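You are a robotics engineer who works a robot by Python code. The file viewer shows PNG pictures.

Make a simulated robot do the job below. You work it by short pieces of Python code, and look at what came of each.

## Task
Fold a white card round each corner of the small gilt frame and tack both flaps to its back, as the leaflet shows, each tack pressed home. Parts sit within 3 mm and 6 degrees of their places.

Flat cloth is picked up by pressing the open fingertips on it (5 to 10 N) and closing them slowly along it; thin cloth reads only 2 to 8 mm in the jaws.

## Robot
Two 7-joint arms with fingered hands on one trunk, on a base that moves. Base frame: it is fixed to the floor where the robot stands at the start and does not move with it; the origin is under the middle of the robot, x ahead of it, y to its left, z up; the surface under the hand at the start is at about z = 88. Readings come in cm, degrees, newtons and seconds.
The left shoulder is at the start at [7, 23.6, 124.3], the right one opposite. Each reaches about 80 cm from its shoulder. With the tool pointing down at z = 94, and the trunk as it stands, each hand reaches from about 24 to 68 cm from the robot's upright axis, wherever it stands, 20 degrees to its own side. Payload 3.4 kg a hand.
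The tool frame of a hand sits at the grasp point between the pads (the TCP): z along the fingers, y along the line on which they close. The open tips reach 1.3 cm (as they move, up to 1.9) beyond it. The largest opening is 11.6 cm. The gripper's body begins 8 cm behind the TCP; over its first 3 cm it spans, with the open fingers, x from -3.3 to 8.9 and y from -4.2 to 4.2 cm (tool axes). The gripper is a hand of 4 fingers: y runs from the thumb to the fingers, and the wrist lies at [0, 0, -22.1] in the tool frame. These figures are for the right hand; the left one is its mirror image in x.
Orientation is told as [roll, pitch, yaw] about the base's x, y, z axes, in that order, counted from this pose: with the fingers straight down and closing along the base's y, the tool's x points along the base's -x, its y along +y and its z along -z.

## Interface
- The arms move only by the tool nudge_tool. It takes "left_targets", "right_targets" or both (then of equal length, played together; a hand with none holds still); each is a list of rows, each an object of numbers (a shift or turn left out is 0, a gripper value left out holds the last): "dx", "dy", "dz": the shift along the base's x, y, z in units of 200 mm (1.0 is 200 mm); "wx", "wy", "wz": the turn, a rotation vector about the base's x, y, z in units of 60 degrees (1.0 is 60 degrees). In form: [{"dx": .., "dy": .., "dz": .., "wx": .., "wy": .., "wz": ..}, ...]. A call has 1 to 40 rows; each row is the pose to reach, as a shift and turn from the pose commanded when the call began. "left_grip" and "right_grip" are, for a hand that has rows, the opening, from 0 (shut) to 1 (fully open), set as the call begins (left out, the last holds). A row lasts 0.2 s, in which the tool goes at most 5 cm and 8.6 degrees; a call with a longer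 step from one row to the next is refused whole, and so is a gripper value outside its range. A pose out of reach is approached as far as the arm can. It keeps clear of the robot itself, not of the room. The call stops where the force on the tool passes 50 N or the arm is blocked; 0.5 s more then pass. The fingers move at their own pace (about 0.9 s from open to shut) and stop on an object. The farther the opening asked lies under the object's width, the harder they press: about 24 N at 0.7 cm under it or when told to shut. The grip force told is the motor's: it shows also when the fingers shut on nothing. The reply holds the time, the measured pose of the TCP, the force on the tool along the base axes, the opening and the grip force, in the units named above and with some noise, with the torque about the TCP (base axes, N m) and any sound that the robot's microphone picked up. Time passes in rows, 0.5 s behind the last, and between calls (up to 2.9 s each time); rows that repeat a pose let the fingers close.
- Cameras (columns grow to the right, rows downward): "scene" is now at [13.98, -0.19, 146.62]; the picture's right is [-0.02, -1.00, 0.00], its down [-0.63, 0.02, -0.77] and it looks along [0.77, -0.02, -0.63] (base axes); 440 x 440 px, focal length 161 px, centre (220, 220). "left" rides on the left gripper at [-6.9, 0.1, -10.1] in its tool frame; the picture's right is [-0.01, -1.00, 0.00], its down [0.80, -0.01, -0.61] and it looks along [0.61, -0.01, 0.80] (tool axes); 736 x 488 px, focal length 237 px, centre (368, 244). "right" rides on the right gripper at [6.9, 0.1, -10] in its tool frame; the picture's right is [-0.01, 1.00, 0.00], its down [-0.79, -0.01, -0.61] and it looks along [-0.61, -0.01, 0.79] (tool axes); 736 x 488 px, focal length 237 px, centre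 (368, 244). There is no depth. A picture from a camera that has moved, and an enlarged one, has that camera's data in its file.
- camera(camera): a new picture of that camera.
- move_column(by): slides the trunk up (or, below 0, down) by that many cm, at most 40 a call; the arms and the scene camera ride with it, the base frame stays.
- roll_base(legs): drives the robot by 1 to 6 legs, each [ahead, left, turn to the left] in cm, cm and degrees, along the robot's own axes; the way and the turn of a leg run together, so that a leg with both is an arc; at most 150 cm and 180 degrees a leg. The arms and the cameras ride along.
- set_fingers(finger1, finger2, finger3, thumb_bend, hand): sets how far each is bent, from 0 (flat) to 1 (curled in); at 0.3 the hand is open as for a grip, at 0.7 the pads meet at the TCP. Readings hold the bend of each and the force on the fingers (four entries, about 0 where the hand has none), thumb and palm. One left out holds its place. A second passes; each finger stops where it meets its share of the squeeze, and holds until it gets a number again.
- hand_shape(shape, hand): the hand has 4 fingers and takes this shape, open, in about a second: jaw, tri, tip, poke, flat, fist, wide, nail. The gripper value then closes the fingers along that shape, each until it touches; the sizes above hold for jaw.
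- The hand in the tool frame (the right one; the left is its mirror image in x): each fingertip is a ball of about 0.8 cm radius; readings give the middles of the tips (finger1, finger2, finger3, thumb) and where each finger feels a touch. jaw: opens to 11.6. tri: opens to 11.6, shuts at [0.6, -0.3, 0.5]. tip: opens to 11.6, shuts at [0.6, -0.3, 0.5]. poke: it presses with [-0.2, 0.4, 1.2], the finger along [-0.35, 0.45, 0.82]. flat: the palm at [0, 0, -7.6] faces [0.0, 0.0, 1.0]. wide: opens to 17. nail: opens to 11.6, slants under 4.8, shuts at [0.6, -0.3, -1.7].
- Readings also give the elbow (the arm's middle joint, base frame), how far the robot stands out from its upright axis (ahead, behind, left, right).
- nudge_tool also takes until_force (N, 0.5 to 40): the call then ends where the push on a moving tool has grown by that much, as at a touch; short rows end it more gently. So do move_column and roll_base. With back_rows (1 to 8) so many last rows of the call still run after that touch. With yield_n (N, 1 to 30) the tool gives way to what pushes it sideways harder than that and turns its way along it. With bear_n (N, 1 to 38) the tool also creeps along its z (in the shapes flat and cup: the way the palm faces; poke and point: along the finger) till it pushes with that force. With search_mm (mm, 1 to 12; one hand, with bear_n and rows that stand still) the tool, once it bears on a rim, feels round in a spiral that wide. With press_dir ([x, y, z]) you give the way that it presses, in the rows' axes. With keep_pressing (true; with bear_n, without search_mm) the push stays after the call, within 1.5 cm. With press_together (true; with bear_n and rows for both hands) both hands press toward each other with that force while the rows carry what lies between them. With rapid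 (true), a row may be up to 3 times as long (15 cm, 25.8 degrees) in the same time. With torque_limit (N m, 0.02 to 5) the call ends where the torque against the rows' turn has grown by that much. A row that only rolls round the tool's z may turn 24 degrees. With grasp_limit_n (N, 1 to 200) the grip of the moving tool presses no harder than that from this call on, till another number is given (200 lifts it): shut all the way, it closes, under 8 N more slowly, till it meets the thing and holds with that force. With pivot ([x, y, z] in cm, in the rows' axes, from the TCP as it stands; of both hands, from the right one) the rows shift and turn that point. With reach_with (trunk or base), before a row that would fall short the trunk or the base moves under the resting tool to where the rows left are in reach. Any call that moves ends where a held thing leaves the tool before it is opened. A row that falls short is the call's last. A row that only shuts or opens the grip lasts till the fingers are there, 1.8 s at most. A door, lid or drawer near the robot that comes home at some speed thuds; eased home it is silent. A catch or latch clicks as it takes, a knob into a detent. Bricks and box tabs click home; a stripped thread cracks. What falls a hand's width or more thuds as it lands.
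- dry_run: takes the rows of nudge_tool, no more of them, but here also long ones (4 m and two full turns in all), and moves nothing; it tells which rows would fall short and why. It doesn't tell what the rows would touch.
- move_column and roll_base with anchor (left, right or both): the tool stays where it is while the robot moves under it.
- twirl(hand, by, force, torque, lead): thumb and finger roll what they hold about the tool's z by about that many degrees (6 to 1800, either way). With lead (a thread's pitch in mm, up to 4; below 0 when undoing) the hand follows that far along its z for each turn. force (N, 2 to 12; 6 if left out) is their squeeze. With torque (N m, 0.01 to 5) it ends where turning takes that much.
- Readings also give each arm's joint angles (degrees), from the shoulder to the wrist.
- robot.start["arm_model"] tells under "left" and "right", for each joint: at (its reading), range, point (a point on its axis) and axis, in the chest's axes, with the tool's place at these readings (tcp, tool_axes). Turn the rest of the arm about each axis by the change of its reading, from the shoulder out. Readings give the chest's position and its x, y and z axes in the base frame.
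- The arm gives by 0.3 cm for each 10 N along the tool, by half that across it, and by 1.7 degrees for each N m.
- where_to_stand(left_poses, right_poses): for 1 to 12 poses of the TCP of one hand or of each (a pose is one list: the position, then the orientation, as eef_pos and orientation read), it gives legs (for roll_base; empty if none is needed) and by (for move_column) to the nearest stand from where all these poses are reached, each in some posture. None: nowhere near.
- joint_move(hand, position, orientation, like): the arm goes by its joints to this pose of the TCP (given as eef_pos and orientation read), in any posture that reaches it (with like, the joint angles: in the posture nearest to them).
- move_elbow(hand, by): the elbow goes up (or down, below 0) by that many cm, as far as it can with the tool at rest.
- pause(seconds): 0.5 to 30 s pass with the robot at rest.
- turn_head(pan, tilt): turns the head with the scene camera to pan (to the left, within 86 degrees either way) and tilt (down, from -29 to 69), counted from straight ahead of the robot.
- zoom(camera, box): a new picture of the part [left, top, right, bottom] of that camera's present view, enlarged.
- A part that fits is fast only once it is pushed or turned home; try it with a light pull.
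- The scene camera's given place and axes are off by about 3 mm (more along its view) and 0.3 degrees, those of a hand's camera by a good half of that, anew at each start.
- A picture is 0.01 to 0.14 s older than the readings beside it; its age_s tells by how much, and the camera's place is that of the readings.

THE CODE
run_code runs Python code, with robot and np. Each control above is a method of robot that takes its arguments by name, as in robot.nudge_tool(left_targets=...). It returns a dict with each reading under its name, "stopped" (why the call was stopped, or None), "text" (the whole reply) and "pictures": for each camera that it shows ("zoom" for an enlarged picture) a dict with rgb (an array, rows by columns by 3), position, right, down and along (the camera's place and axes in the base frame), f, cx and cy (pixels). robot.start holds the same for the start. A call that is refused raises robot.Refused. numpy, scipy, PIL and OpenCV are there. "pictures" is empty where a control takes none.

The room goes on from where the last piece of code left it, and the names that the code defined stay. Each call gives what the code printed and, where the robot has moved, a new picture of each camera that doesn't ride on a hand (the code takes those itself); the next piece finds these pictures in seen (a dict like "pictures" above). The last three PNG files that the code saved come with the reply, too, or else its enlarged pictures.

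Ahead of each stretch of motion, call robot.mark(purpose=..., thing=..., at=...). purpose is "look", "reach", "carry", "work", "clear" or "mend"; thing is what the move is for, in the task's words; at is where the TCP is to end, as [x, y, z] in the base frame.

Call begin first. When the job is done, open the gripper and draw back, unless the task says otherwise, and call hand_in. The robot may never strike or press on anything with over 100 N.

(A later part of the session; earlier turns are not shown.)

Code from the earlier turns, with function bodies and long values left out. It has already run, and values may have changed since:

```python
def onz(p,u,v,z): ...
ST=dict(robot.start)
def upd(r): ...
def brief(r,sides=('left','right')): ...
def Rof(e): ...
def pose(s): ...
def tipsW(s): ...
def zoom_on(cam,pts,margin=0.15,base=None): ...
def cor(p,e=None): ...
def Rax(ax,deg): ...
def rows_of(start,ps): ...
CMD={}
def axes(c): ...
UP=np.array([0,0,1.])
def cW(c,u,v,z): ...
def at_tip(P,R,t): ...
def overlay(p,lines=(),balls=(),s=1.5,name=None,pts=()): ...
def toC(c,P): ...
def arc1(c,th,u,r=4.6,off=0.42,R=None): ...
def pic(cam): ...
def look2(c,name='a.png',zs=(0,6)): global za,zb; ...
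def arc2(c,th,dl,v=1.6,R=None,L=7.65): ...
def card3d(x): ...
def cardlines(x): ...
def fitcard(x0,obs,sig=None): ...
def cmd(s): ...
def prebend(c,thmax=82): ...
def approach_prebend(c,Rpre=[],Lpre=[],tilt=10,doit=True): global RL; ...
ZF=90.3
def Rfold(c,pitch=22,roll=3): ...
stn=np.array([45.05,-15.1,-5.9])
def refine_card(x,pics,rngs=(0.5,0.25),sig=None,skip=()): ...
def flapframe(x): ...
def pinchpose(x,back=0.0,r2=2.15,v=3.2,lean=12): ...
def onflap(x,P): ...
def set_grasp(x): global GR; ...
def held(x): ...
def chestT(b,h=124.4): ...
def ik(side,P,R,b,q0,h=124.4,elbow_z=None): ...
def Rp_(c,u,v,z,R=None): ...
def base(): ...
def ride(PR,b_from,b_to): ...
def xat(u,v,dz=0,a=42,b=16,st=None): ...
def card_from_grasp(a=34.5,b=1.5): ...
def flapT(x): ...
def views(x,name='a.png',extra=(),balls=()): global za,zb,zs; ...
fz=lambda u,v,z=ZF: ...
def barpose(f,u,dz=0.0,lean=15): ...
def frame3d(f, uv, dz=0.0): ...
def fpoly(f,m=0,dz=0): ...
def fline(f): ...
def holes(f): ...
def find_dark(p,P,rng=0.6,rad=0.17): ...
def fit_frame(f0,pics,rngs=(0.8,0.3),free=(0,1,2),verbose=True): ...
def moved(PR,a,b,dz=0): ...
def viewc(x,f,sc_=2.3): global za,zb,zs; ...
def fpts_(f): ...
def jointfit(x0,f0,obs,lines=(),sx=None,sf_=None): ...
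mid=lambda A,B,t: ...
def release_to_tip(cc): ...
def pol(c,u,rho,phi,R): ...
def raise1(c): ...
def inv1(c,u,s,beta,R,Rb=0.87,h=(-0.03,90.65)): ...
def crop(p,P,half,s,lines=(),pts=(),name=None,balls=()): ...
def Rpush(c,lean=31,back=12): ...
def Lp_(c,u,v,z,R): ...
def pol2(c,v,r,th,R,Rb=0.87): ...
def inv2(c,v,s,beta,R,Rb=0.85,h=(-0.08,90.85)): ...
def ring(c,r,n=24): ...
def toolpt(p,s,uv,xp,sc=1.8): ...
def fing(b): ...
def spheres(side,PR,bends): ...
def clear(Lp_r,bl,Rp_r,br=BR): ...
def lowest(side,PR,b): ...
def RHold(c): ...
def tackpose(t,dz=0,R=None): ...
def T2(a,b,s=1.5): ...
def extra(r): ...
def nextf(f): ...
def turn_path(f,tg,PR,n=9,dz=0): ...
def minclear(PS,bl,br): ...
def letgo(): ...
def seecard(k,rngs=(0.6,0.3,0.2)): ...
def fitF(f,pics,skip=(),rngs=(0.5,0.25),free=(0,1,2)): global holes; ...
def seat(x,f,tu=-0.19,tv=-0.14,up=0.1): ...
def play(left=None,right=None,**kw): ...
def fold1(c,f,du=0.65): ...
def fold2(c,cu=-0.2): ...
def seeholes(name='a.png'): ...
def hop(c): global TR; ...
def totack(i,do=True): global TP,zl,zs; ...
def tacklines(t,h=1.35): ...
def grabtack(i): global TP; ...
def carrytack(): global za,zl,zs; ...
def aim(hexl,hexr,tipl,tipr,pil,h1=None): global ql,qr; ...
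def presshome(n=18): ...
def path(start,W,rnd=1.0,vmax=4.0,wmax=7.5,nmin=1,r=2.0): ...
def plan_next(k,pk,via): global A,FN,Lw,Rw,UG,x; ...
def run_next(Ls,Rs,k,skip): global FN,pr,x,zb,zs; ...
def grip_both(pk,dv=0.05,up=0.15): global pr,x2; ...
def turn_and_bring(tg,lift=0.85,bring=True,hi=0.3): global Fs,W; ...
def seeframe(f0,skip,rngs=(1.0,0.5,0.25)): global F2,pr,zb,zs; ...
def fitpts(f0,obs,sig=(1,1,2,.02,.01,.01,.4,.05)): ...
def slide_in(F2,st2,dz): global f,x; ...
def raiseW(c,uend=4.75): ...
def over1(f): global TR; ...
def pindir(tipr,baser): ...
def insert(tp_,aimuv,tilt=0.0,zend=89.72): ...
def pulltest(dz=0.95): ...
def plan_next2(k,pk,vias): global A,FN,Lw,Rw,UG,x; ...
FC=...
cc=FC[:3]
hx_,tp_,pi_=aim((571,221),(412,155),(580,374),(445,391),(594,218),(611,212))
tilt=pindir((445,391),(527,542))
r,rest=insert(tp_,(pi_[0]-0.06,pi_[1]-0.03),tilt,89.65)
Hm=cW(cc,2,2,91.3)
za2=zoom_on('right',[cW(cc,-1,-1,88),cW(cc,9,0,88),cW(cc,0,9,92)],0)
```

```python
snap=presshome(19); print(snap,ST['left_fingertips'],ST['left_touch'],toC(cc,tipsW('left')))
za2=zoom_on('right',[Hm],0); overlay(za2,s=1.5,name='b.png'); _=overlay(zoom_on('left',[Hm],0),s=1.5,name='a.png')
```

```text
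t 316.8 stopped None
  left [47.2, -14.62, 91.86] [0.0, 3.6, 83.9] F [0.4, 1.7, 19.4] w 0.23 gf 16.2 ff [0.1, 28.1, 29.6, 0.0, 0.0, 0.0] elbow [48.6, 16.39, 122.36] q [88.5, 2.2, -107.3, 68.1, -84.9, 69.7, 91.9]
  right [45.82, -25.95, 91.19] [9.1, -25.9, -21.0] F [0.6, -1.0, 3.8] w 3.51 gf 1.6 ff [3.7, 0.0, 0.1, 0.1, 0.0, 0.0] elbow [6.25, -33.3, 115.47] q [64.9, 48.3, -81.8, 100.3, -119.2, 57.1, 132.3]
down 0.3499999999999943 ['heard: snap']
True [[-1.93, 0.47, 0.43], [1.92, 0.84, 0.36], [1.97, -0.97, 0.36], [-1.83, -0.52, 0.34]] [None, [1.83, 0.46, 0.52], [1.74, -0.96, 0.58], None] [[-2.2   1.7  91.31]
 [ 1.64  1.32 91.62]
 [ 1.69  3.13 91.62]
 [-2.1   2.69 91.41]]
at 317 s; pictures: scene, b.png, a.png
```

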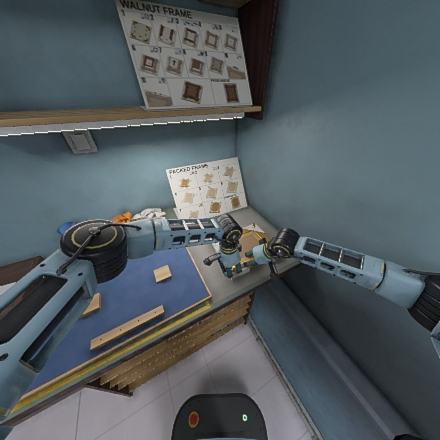

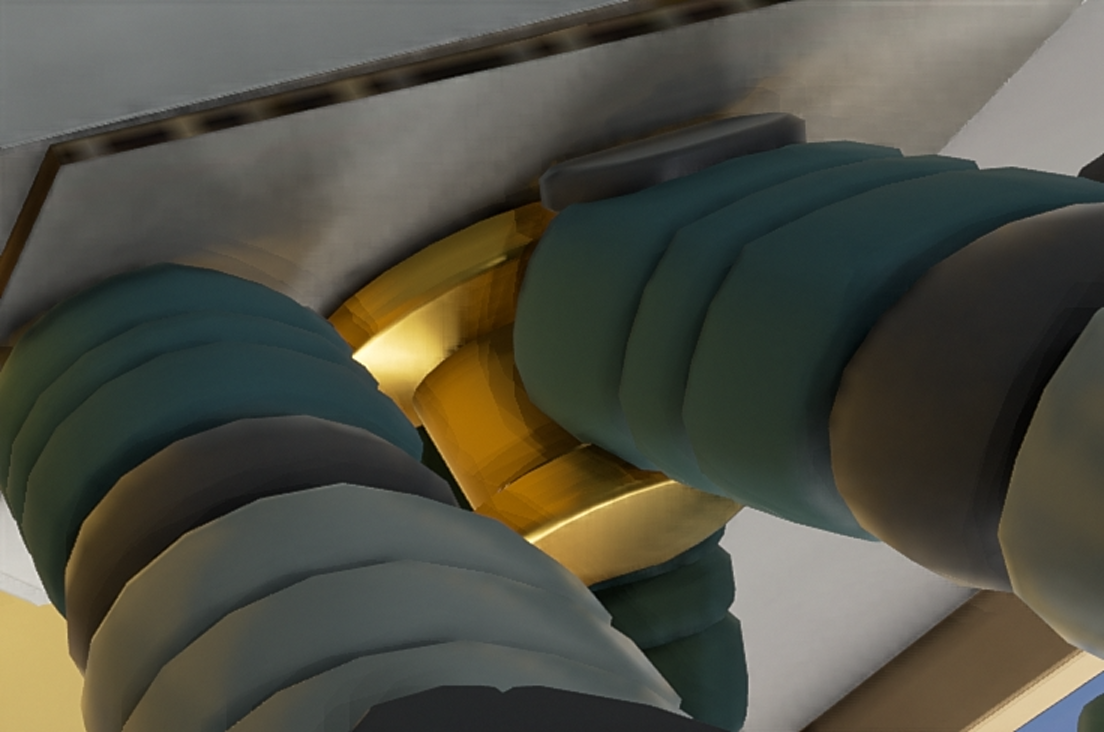

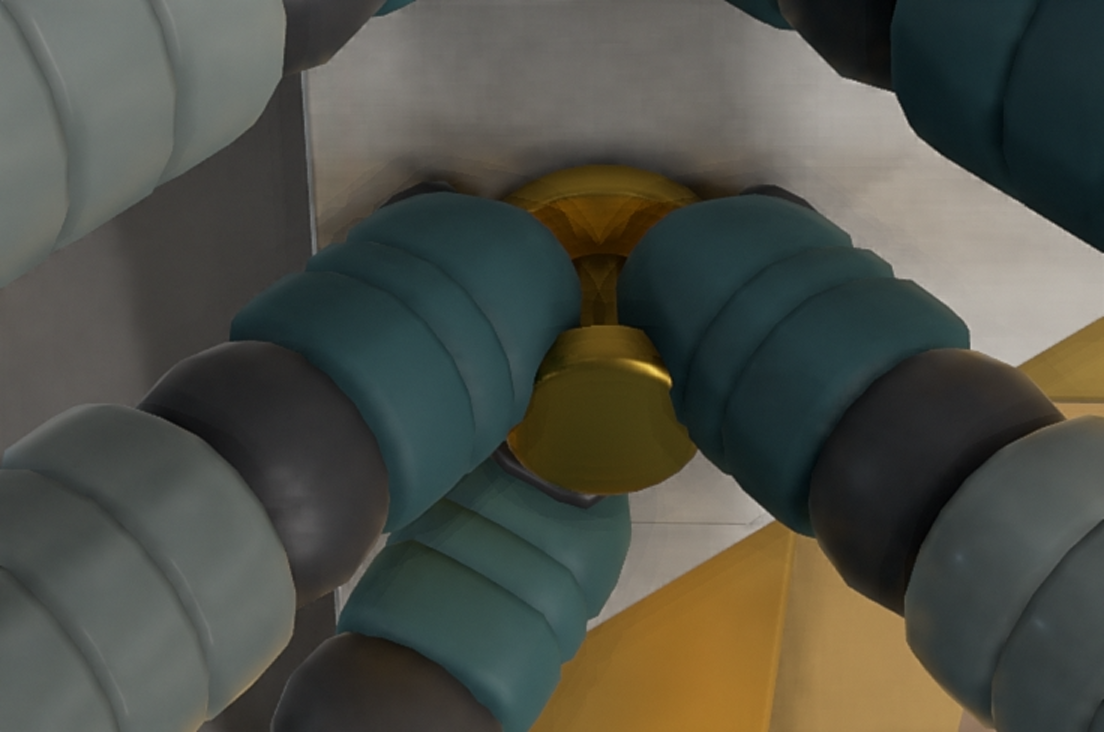

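```python
pulltest(1.2)
print(ST['left_fingertips'],ST['left_touch'])
```

```text
t 318.3 stopped None
  left [47.15, -14.62, 92.06] [0.2, 2.9, 83.9] F [0.1, 0.8, -2.3] w 0.2 gf 15.9 ff [0.0, 17.7, 16.4, 0.0, 0.0, 0.1] elbow [48.29, 15.99, 122.73] q [89.0, 2.0, -107.1, 68.1, -84.5, 70.9, 92.0]
  right [45.82, -27.06, 94.77] [8.7, -25.9, -20.5] F [-0.2, 0.2, 0.0] w 3.37 gf 0.0 ff [0.0, 0.0, 0.1, 0.0, 0.0, 0.0] elbow [6.22, -33.64, 117.39] q [67.9, 50.3, -79.2, 102.7, -115.6, 61.4, 130.5]
[]
up 0.20000000000000284
[[-1.93, 0.47, 0.43], [1.84, 0.77, 0.38], [1.94, -1.0, 0.45], [-1.83, -0.52, 0.34]] [None, [1.92, 0.35, 0.24], [2.06, -0.68, 0.29], None]
at 318 s; pictures: scene, b.png, a.png
```

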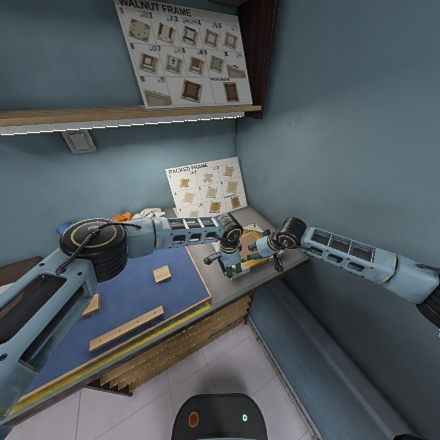

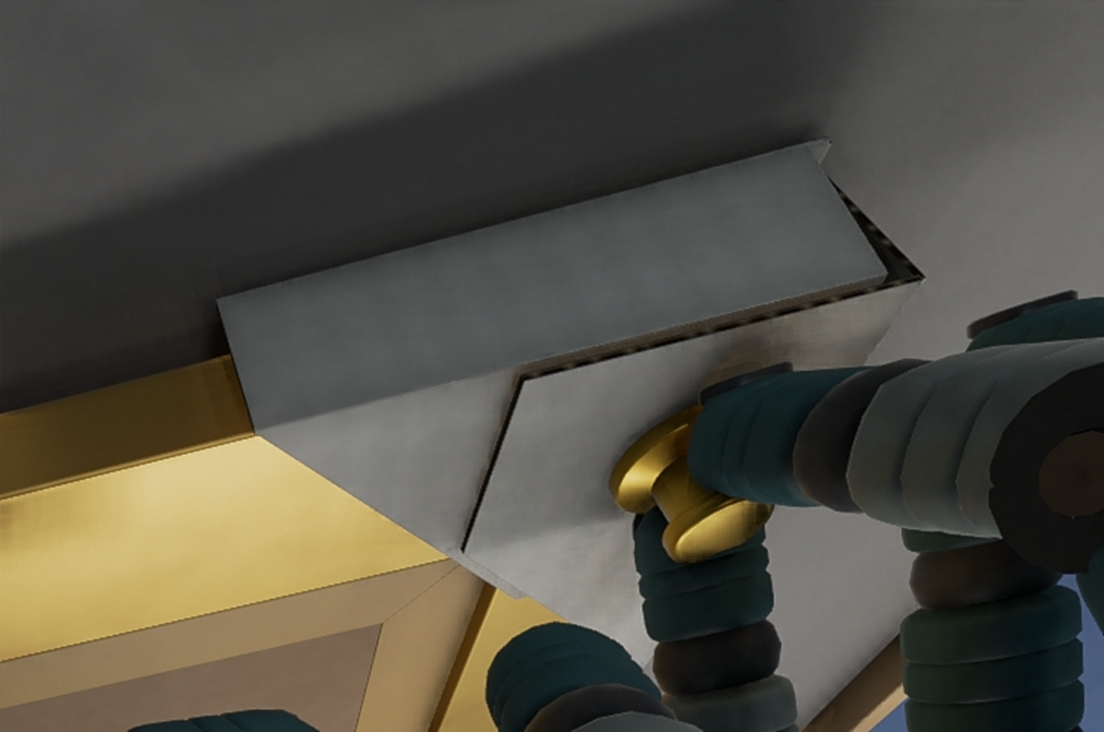

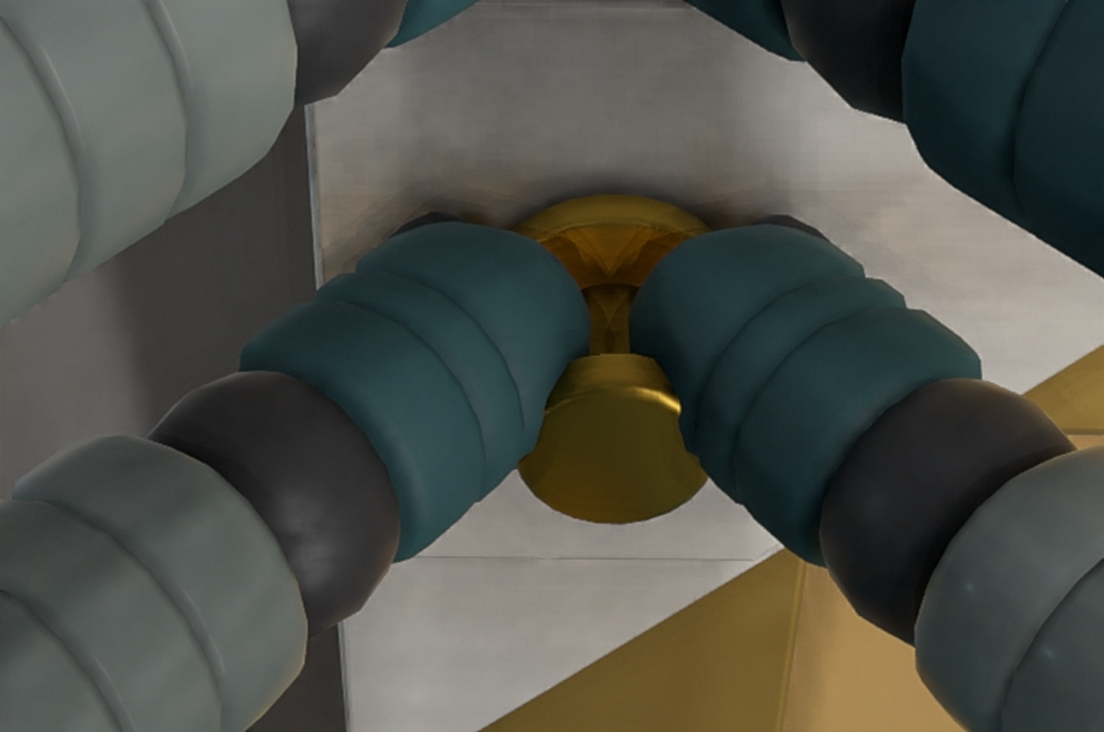

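```python
FC=np.r_[cW(FC[:3],-0.1,0.1,0)[:2],FC[2:]]; cc=FC[:3]
FN=nextf(FC); FN[6]=0.15; UG=10.5; print(FN)
CMD.clear(); l0=cmd('left'); r0=cmd('right'); eu,ev=axes(cc)
L1=[(l0[0]-UP*0.15,l0[1]),(l0[0]+UP*0.5,l0[1]),(l0[0]+UP*2.2,l0[1])]
LA=(np.array([46.,3,101.]),Rof([0,0,55])); LB=(np.array([45.,12,104.]),Rof([0,0,35]))
Ls=L1+path(L1[-1],[(l0[0]+UP*5.7-eu*2,l0[1]),LA],2.0,3.5,7,8,1.5)
hv=barpose(FN,UG,2.4)
Rw=[(r0[0]+[1,0.3,1.0],mid(r0,hv,0.1)[1]),(hv[0]+[-1,-1,3.0],mid(r0,hv,0.95)[1]),hv]
P=path(r0,Rw,1.5,4,7.5,len(Ls)-3); Rs=[r0]*4+P; Ls=Ls+[Ls[-1]]*(len(Rs)-len(Ls))
if len(Ls)>len(Rs): Rs=[r0]*(len(Ls)-len(Rs))+Rs
print(len(Ls),len(Rs),minclear({'left':Ls,'right':Rs},[.63]*4,[.53]*4))
for a,b in zip(Ls,Rs): print(a[0],b[0])
d=robot.dry_run(left_targets=rows_of(l0,Ls+[LB]),right_targets=rows_of(r0,Rs+[barpose(FN,UG)])); print(d['text'])
```

```text
[ 66.07 -16.79 -95.97  90.3   21.05  26.05   0.15   0.  ]
12 12 (np.float64(3.91), 'f2p', 'f1p')
[ 47.15 -14.63  91.97] [ 45.82 -27.06  94.77]
[ 47.15 -14.63  92.62] [ 45.82 -27.06  94.77]
[ 47.15 -14.63  94.32] [ 45.82 -27.06  94.77]
[ 47.19 -13.93  95.31] [ 45.82 -27.06  94.77]
[ 47.21 -12.02  97.21] [ 46.41 -26.69  95.12]
[47.08 -9.58 98.35] [ 47.81 -25.59  95.69]
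[46.85 -6.79 99.01] [ 49.39 -23.91  95.82]
[46.6  -3.94 99.59] [ 50.97 -22.17  95.85]
[ 46.35  -1.09 100.17] [ 52.55 -20.42  95.87]
[ 46.11   1.76 100.75] [ 54.03 -18.8   95.38]
[ 46.   3. 101.] [ 55.07 -17.7   93.82]
[ 46.   3. 101.] [ 55.45 -17.31  92.92]
every row is in reach
left fingertips at the last pose, as now bent (base frame): [[46.2, 13.5, 103.8], [42.9, 11.6, 103.7], [43.9, 10.1, 103.7], [46.7, 12.7, 103.9]]
right fingertips at the last pose, as now bent (base frame): [[54.3, -10.7, 88.5], [57.5, -16.7, 89.7], [57.3, -18.6, 90.2], [53.9, -14.2, 91.9]]
at 318 s; pictures: scene
```

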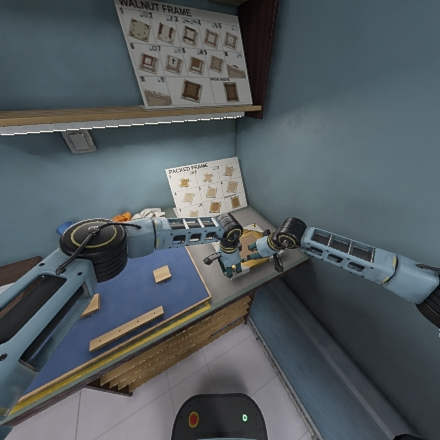

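```python
robot.mark(purpose='reach',thing='small gilt frame',at=list(map(float,barpose(FN,UG)[0])))
r=play(Ls,Rs,left_grip=0.18,right_grip=0.42)
print(toC(FN,tipsW('right')))
pr=pic('right'); zs=zoom_on('scene',fpoly(FN),0.1); zb=zoom_on('left',fpoly(FN),0.1)
overlay(pr,fline(FN),s=1.6,name='a.png',pts=holes(FN)); overlay(zs,fline(FN),s=2.2,name='b.png',pts=holes(FN)); _=overlay(zb,s=1.6,name='c.png')
```

```text
t 322.2 stopped None
  left [45.7, 2.94, 101.16] [-0.3, -0.1, 54.9] F [-0.2, 0.8, -0.8] w 2.21 gf 0.0 ff [0.1, 0.0, 0.0, 0.1, 0.1, 0.0] elbow [52.76, 31.96, 128.38] q [103.0, 37.3, -104.7, 117.5, -84.2, 79.4, 75.8]
  right [55.44, -17.49, 92.91] [-15.1, -0.4, -6.3] F [0.6, 0.2, 0.3] w 4.85 gf 0.0 ff [0.1, 0.0, 0.0, 0.0, 0.1, 0.0] elbow [25.94, -17.28, 118.89] q [78.7, -5.4, -90.1, 42.8, -112.5, 87.9, 113.9]
[]
[[12.32 -1.26 91.68]
 [ 8.56 -1.22 91.53]
 [ 8.61  5.05 93.29]
 [12.45  5.08 93.3 ]]
at 322 s; pictures: scene, a.png, b.png, c.png
```

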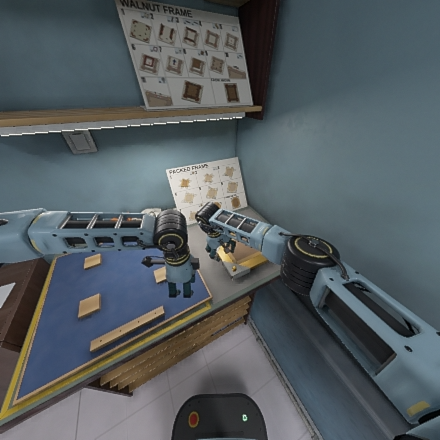

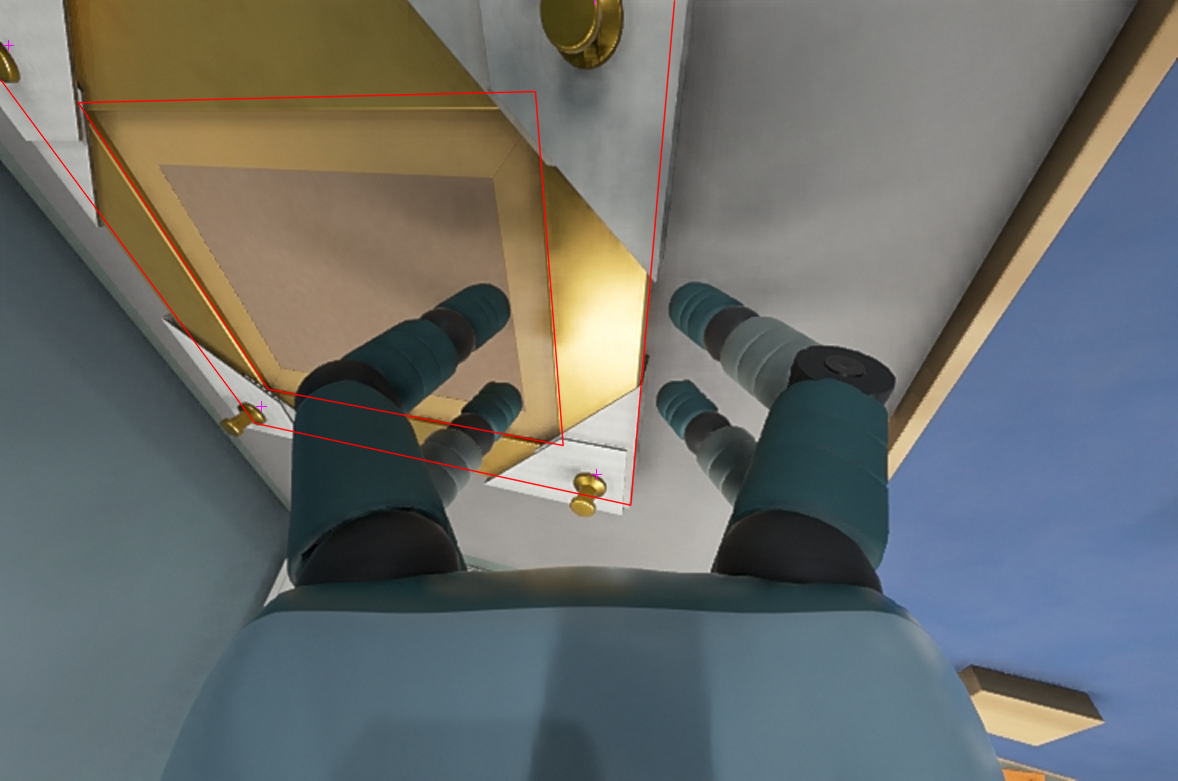

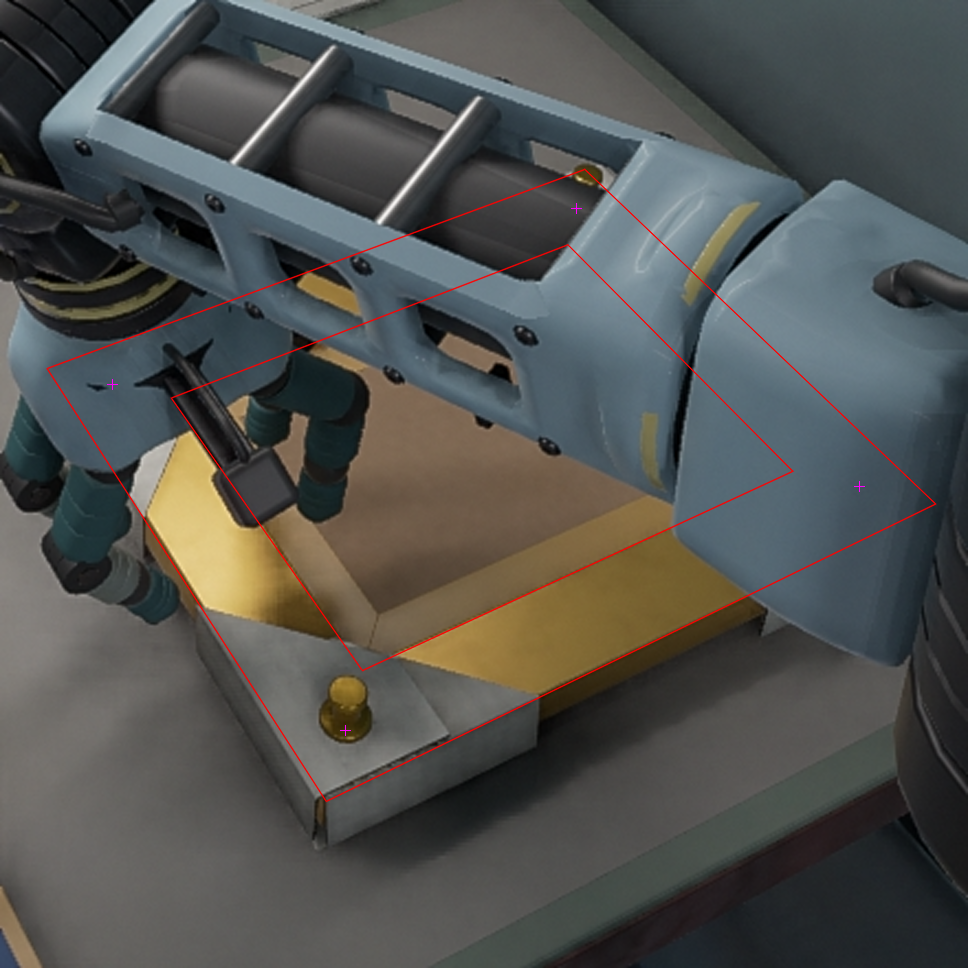

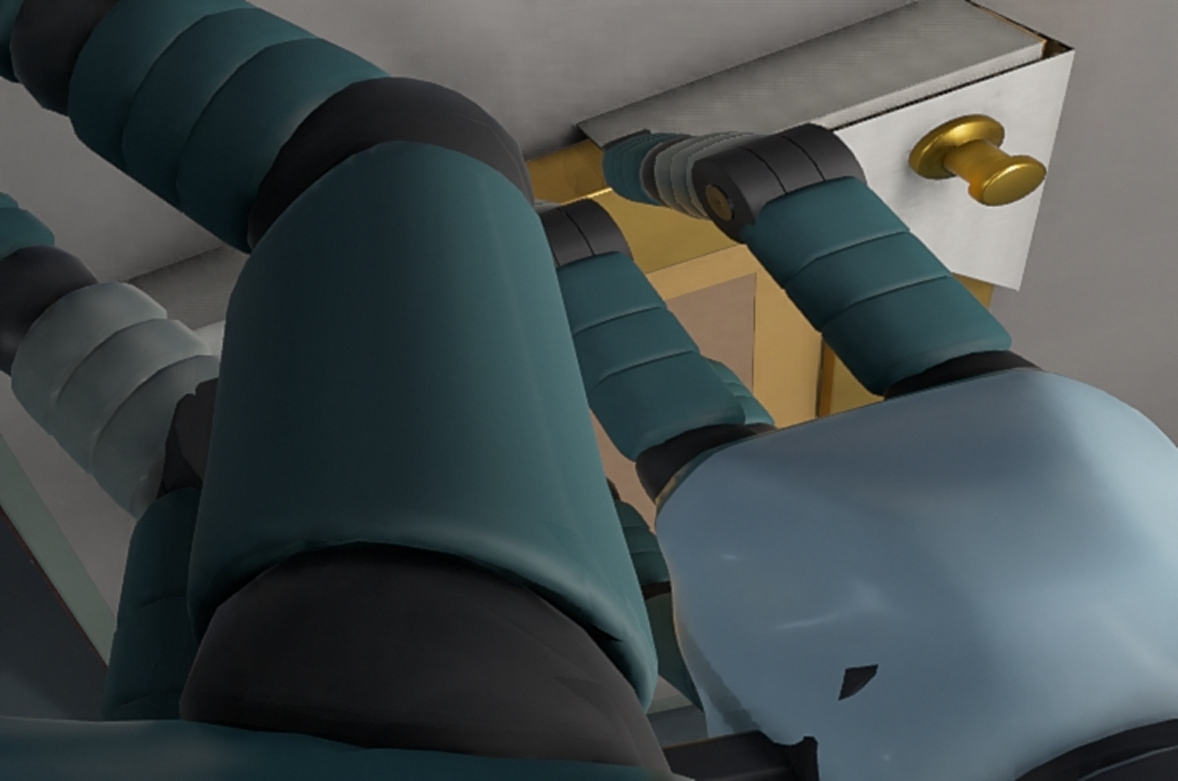

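```python
q=cor(pr); a=toC(FN,onz(q,655/1.6,281/1.6,90.78)); b=toC(FN,onz(q,641/1.6,385/1.6,90.6)); print(a,b,toC(FN,onz(q,646/1.6,300/1.6,90.44)),toC(FN,onz(q,549/1.6,280/1.6,90.44)))
UG=float(np.clip((a[0]+b[0])/2,10.2,10.7)); print(UG)
eu,ev=axes(FN); CMD.clear(); bp=barpose(FN,UG); bp=(bp[0]+ev*0.0+UP*0.05,bp[1])
l0=cmd('left'); r0=cmd('right')
Ls=path(l0,[LB],1.0,3.5,7,4,1.5); Rs=path(r0,[bp],1.0,1.0,7,len(Ls),1.5); print(len(Ls),len(Rs))
robot.mark(purpose='reach',thing='small gilt frame',at=list(map(float,bp[0])))
r=play(Ls,Rs,left_grip=1.0); print(toC(FN,tipsW('right')))
if not r['stopped'] and np.linalg.norm(r['right_wrist_force'])<4:
    r=upd(robot.nudge_tool(right_targets=[{}],right_grip=0.0,grasp_limit_n=22)); brief(r,['right']); print(toC(FN,tipsW('right')),r['right_touch'],r['right_fingertips'])
tw=tipsW('right'); overlay(pic('right'),fline(FN),s=1.6,name='a.png'); overlay(zoom_on('right',tw,0.8),s=1.5,name='b.png'); _=overlay(zoom_on('scene',tw,0.3),s=2,name='c.png')
```

```text
[12.52 -0.19 90.78] [ 8.12 -0.01 90.6 ] [11.68  0.09 90.44] [12.09  3.64 90.44]
10.320088604764342
5 5
t 324.0 stopped None
  left [44.99, 12.09, 104.06] [0.3, 0.2, 35.1] F [0.3, 0.0, 0.3] w 11.61 gf 0.0 ff [0.0, 0.0, 0.0, 0.0, 0.0, 0.0] elbow [51.38, 41.89, 128.64] q [109.3, 57.7, -104.4, 135.1, -81.4, 84.3, 53.2]
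  right [55.62, -17.18, 90.43] [-15.2, 0.1, -6.0] F [0.9, -1.0, 0.1] w 4.85 gf 0.1 ff [0.0, 0.0, 0.0, 0.1, 0.0, 0.0] elbow [26.43, -15.57, 117.68] q [76.5, -8.8, -91.2, 36.4, -113.2, 85.2, 111.5]
[]
[[12.2  -1.57 89.21]
 [ 8.44 -1.55 89.02]
 [ 8.44  4.71 90.8 ]
 [12.28  4.76 90.84]]
t 325.1 stopped None
  right [55.75, -17.11, 90.38] [-15.2, 0.1, -6.0] F [0.2, 1.2, 0.8] w 3.64 gf 15.2 ff [1.5, 1.3, 0.7, 0.1, 1.3, 0.1] elbow [26.38, -15.39, 117.81] q [76.6, -8.8, -91.2, 36.4, -113.2, 85.2, 111.6]
[[12.09 -0.38 89.38]
 [ 8.4  -0.51 89.33]
 [ 8.35  4.47 90.74]
 [12.09  4.34 90.72]] [[2.31, 1.59, 0.59], [-2.0, 1.52, 0.7], [-1.91, -2.42, 0.89], [1.92, -2.34, 0.81]] [[1.86, 1.97, 0.5], [-1.83, 2.11, 0.51], [-1.88, -3.07, 0.46], [1.86, -2.94, 0.45]]
at 325 s; pictures: scene, a.png, b.png, c.png
```

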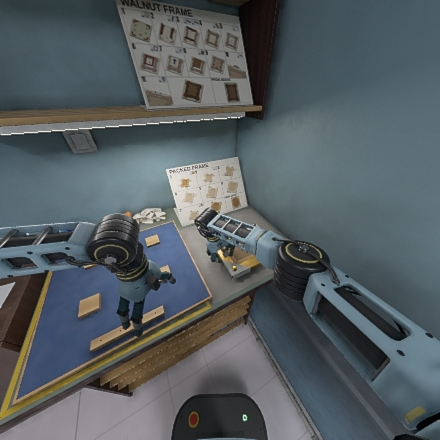

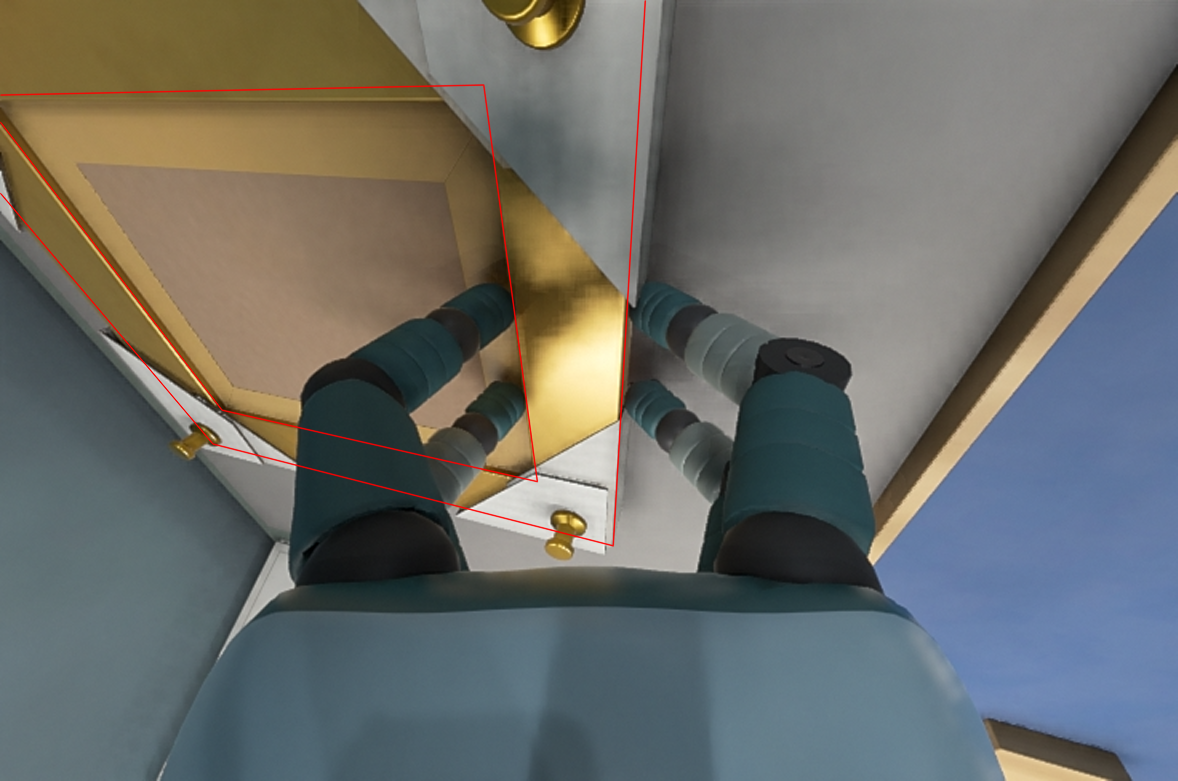

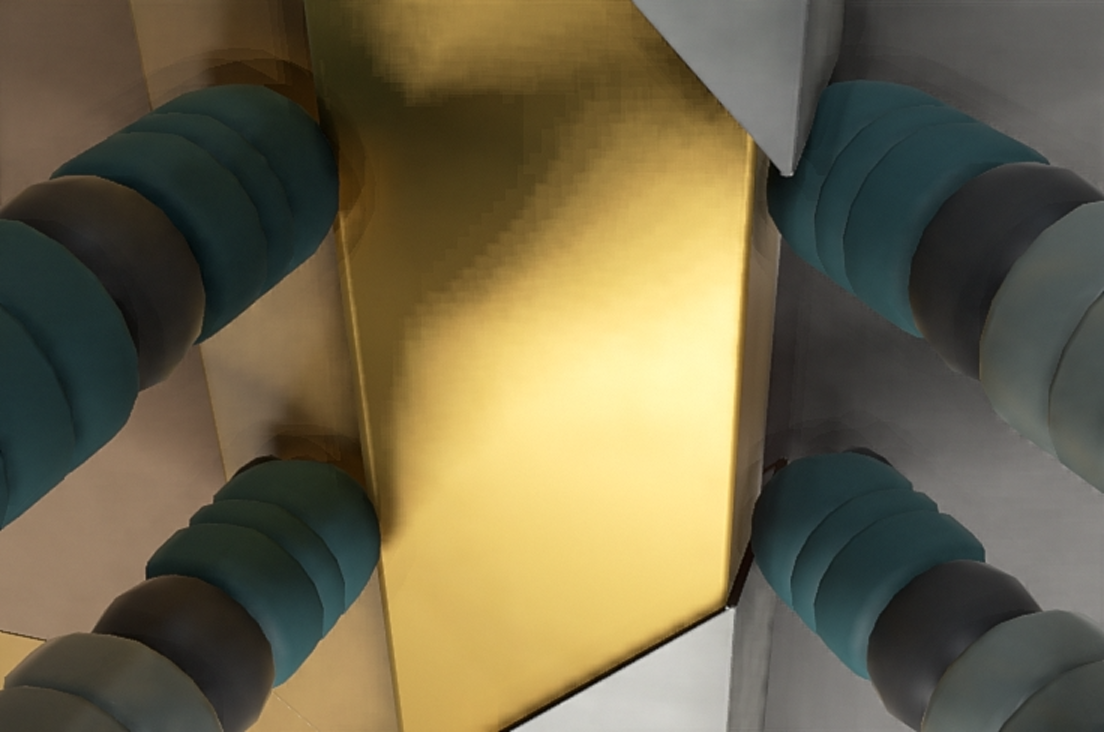

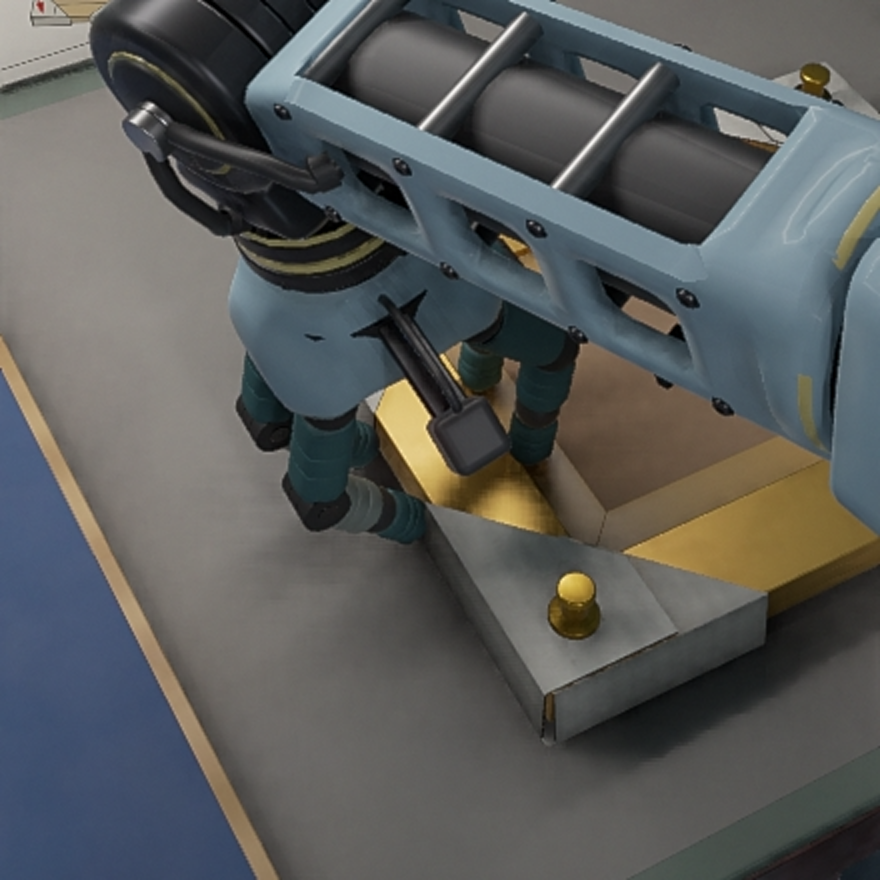

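```python
FN[:2]=cW(FN[:3],-0.2,0.05,0)[:2]
tg=(44.35,-14.85,-4.3)
eu,ev=axes(FN); r0=cmd('right')
LIFT=(r0[0]+UP*0.75,Rax(eu,-np.degrees(0.6/FN[5]))@r0[1])
W,Fs=turn_path(FN,tg,LIFT,n=12)
END=moved(r0,FN,Fs[-1],0.05)
Rs=[r0,mid(r0,LIFT,0.45),LIFT]+path(LIFT,W,0.3,2.0,5.5,1,2.5)
Rs+=[mid(Rs[-1],END,0.6),END]
d=robot.dry_run(right_targets=rows_of(r0,Rs)); print(len(Rs),d['text'].split('\n')[0],END[0])
if 'every row' in d['text']:
    robot.mark(purpose='carry',thing='small gilt frame',at=list(map(float,END[0])))
    r=play(right=Rs); print(r['right_torque'],r.get('right_touch'),r['right_fingertips'])
    F0=np.r_[stn,ZF,21.05,26.05,0.15,0]
    zs=zoom_on('scene',fpoly(F0),0.15); overlay(zs,fline(F0),s=2.2,name='a.png',pts=holes(F0)); _=overlay(pic('right'),fline(F0),s=1.6,name='b.png')
```

```text
24 every row is in reach [ 45.13 -25.46  90.62]
t 330.4 stopped None
  right [45.11, -25.34, 90.7] [-15.2, 0.1, 85.5] F [1.4, -2.5, 3.3] w 3.05 gf 21.9 ff [18.1, 14.0, 20.6, 0.1, 18.8, 0.0] elbow [10.75, -32.82, 119.81] q [78.7, 41.5, -96.1, 93.9, -107.1, 63.7, 28.5]
[]
[0.08, -0.2, -0.36] [[1.84, 1.07, 0.49], [-1.8, 0.85, 0.36], [-2.23, -2.51, 1.21], [1.55, -2.41, 1.26]] [[1.86, 1.58, 0.26], [-1.88, 1.3, 0.3], [-1.95, -2.37, 0.37], [1.89, -2.31, 0.24]]
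at 330 s; pictures: scene, a.png, b.png
```

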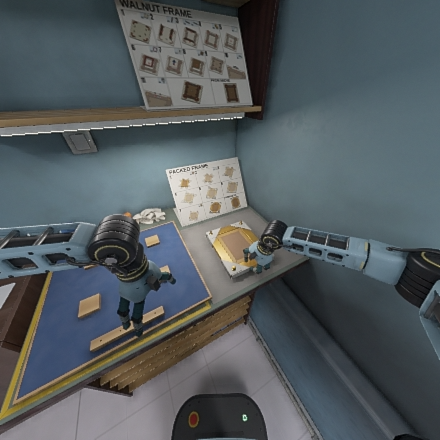

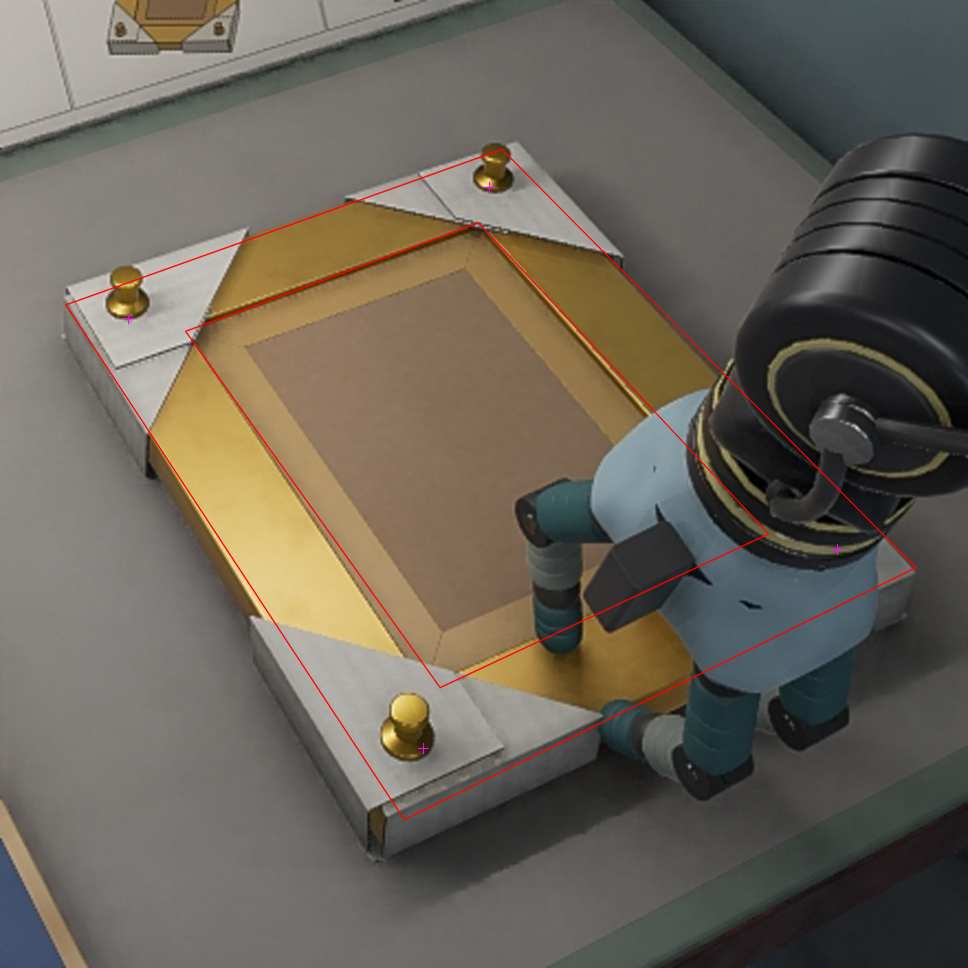

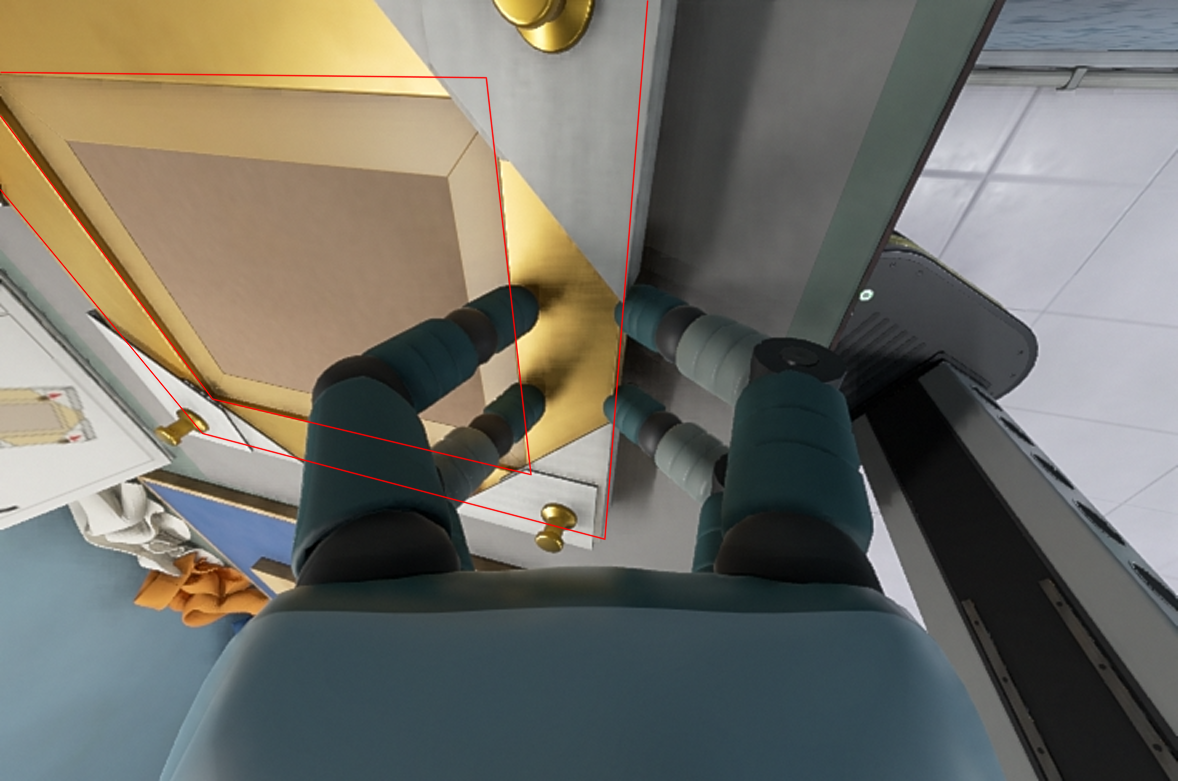

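```python
r0=cmd('right'); pr0=pose('right')
E=(np.array([37.,-33.,105.]),Rof([-5,0,60]))
R1=[r0,(pr0[0]+UP*1.2,pr0[1]),(pr0[0]+UP*4.2+[-0.4,0,0],pr0[1])]
R2=path(R1[-1],[(pr0[0]+UP*8+[-2,-1.5,0],mid(pr0,E,0.25)[1]),E],2.0,3.5,7,4,1.5)
d=robot.dry_run(right_targets=rows_of(r0,R1+R2)); print(d['text'].split('\n')[0])
if 'every row' in d['text']:
    robot.mark(purpose='clear',thing='small gilt frame',at=list(map(float,E[0])))
    r=play(right=R1,right_grip=0.45)
    if not r['stopped']: r=play(right=R2,right_grip=1.0)
F0=np.r_[cW(stn,-0.5,0.1,0)[:2],-6.8,ZF,21.05,26.05,0.15,0]
zs=zoom_on('scene',fpoly(F0),0.15); overlay(zs,s=2.3,name='a.png'); overlay(zoom_on('right',fpoly(F0),0.1),s=1.6,name='b.png'); _=overlay(zoom_on('left',fpoly(F0),0.1),s=1.6,name='c.png')
```

```text
every row is in reach
t 334.5 stopped None
  right [44.93, -25.18, 94.69] [-15.2, 0.3, 85.7] F [-0.9, -0.1, 0.4] w 5.19 gf 0.0 ff [0.0, 0.0, 0.1, 0.1, 0.0, 0.0] elbow [10.08, -33.24, 120.88] q [82.2, 43.5, -93.8, 97.9, -104.7, 68.3, 29.0]
[]
t 336.3 stopped None
  right [37.19, -32.86, 104.87] [-5.1, 0.1, 60.2] F [-0.5, 0.7, -0.1] w 11.57 gf 0.0 ff [0.1, 0.0, 0.0, 0.0, 0.0, 0.0] elbow [5.08, -35.04, 124.92] q [92.0, 54.9, -87.5, 98.6, -91.8, 90.0, 41.0]
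[]
at 336 s; pictures: scene, a.png, b.png, c.png
```

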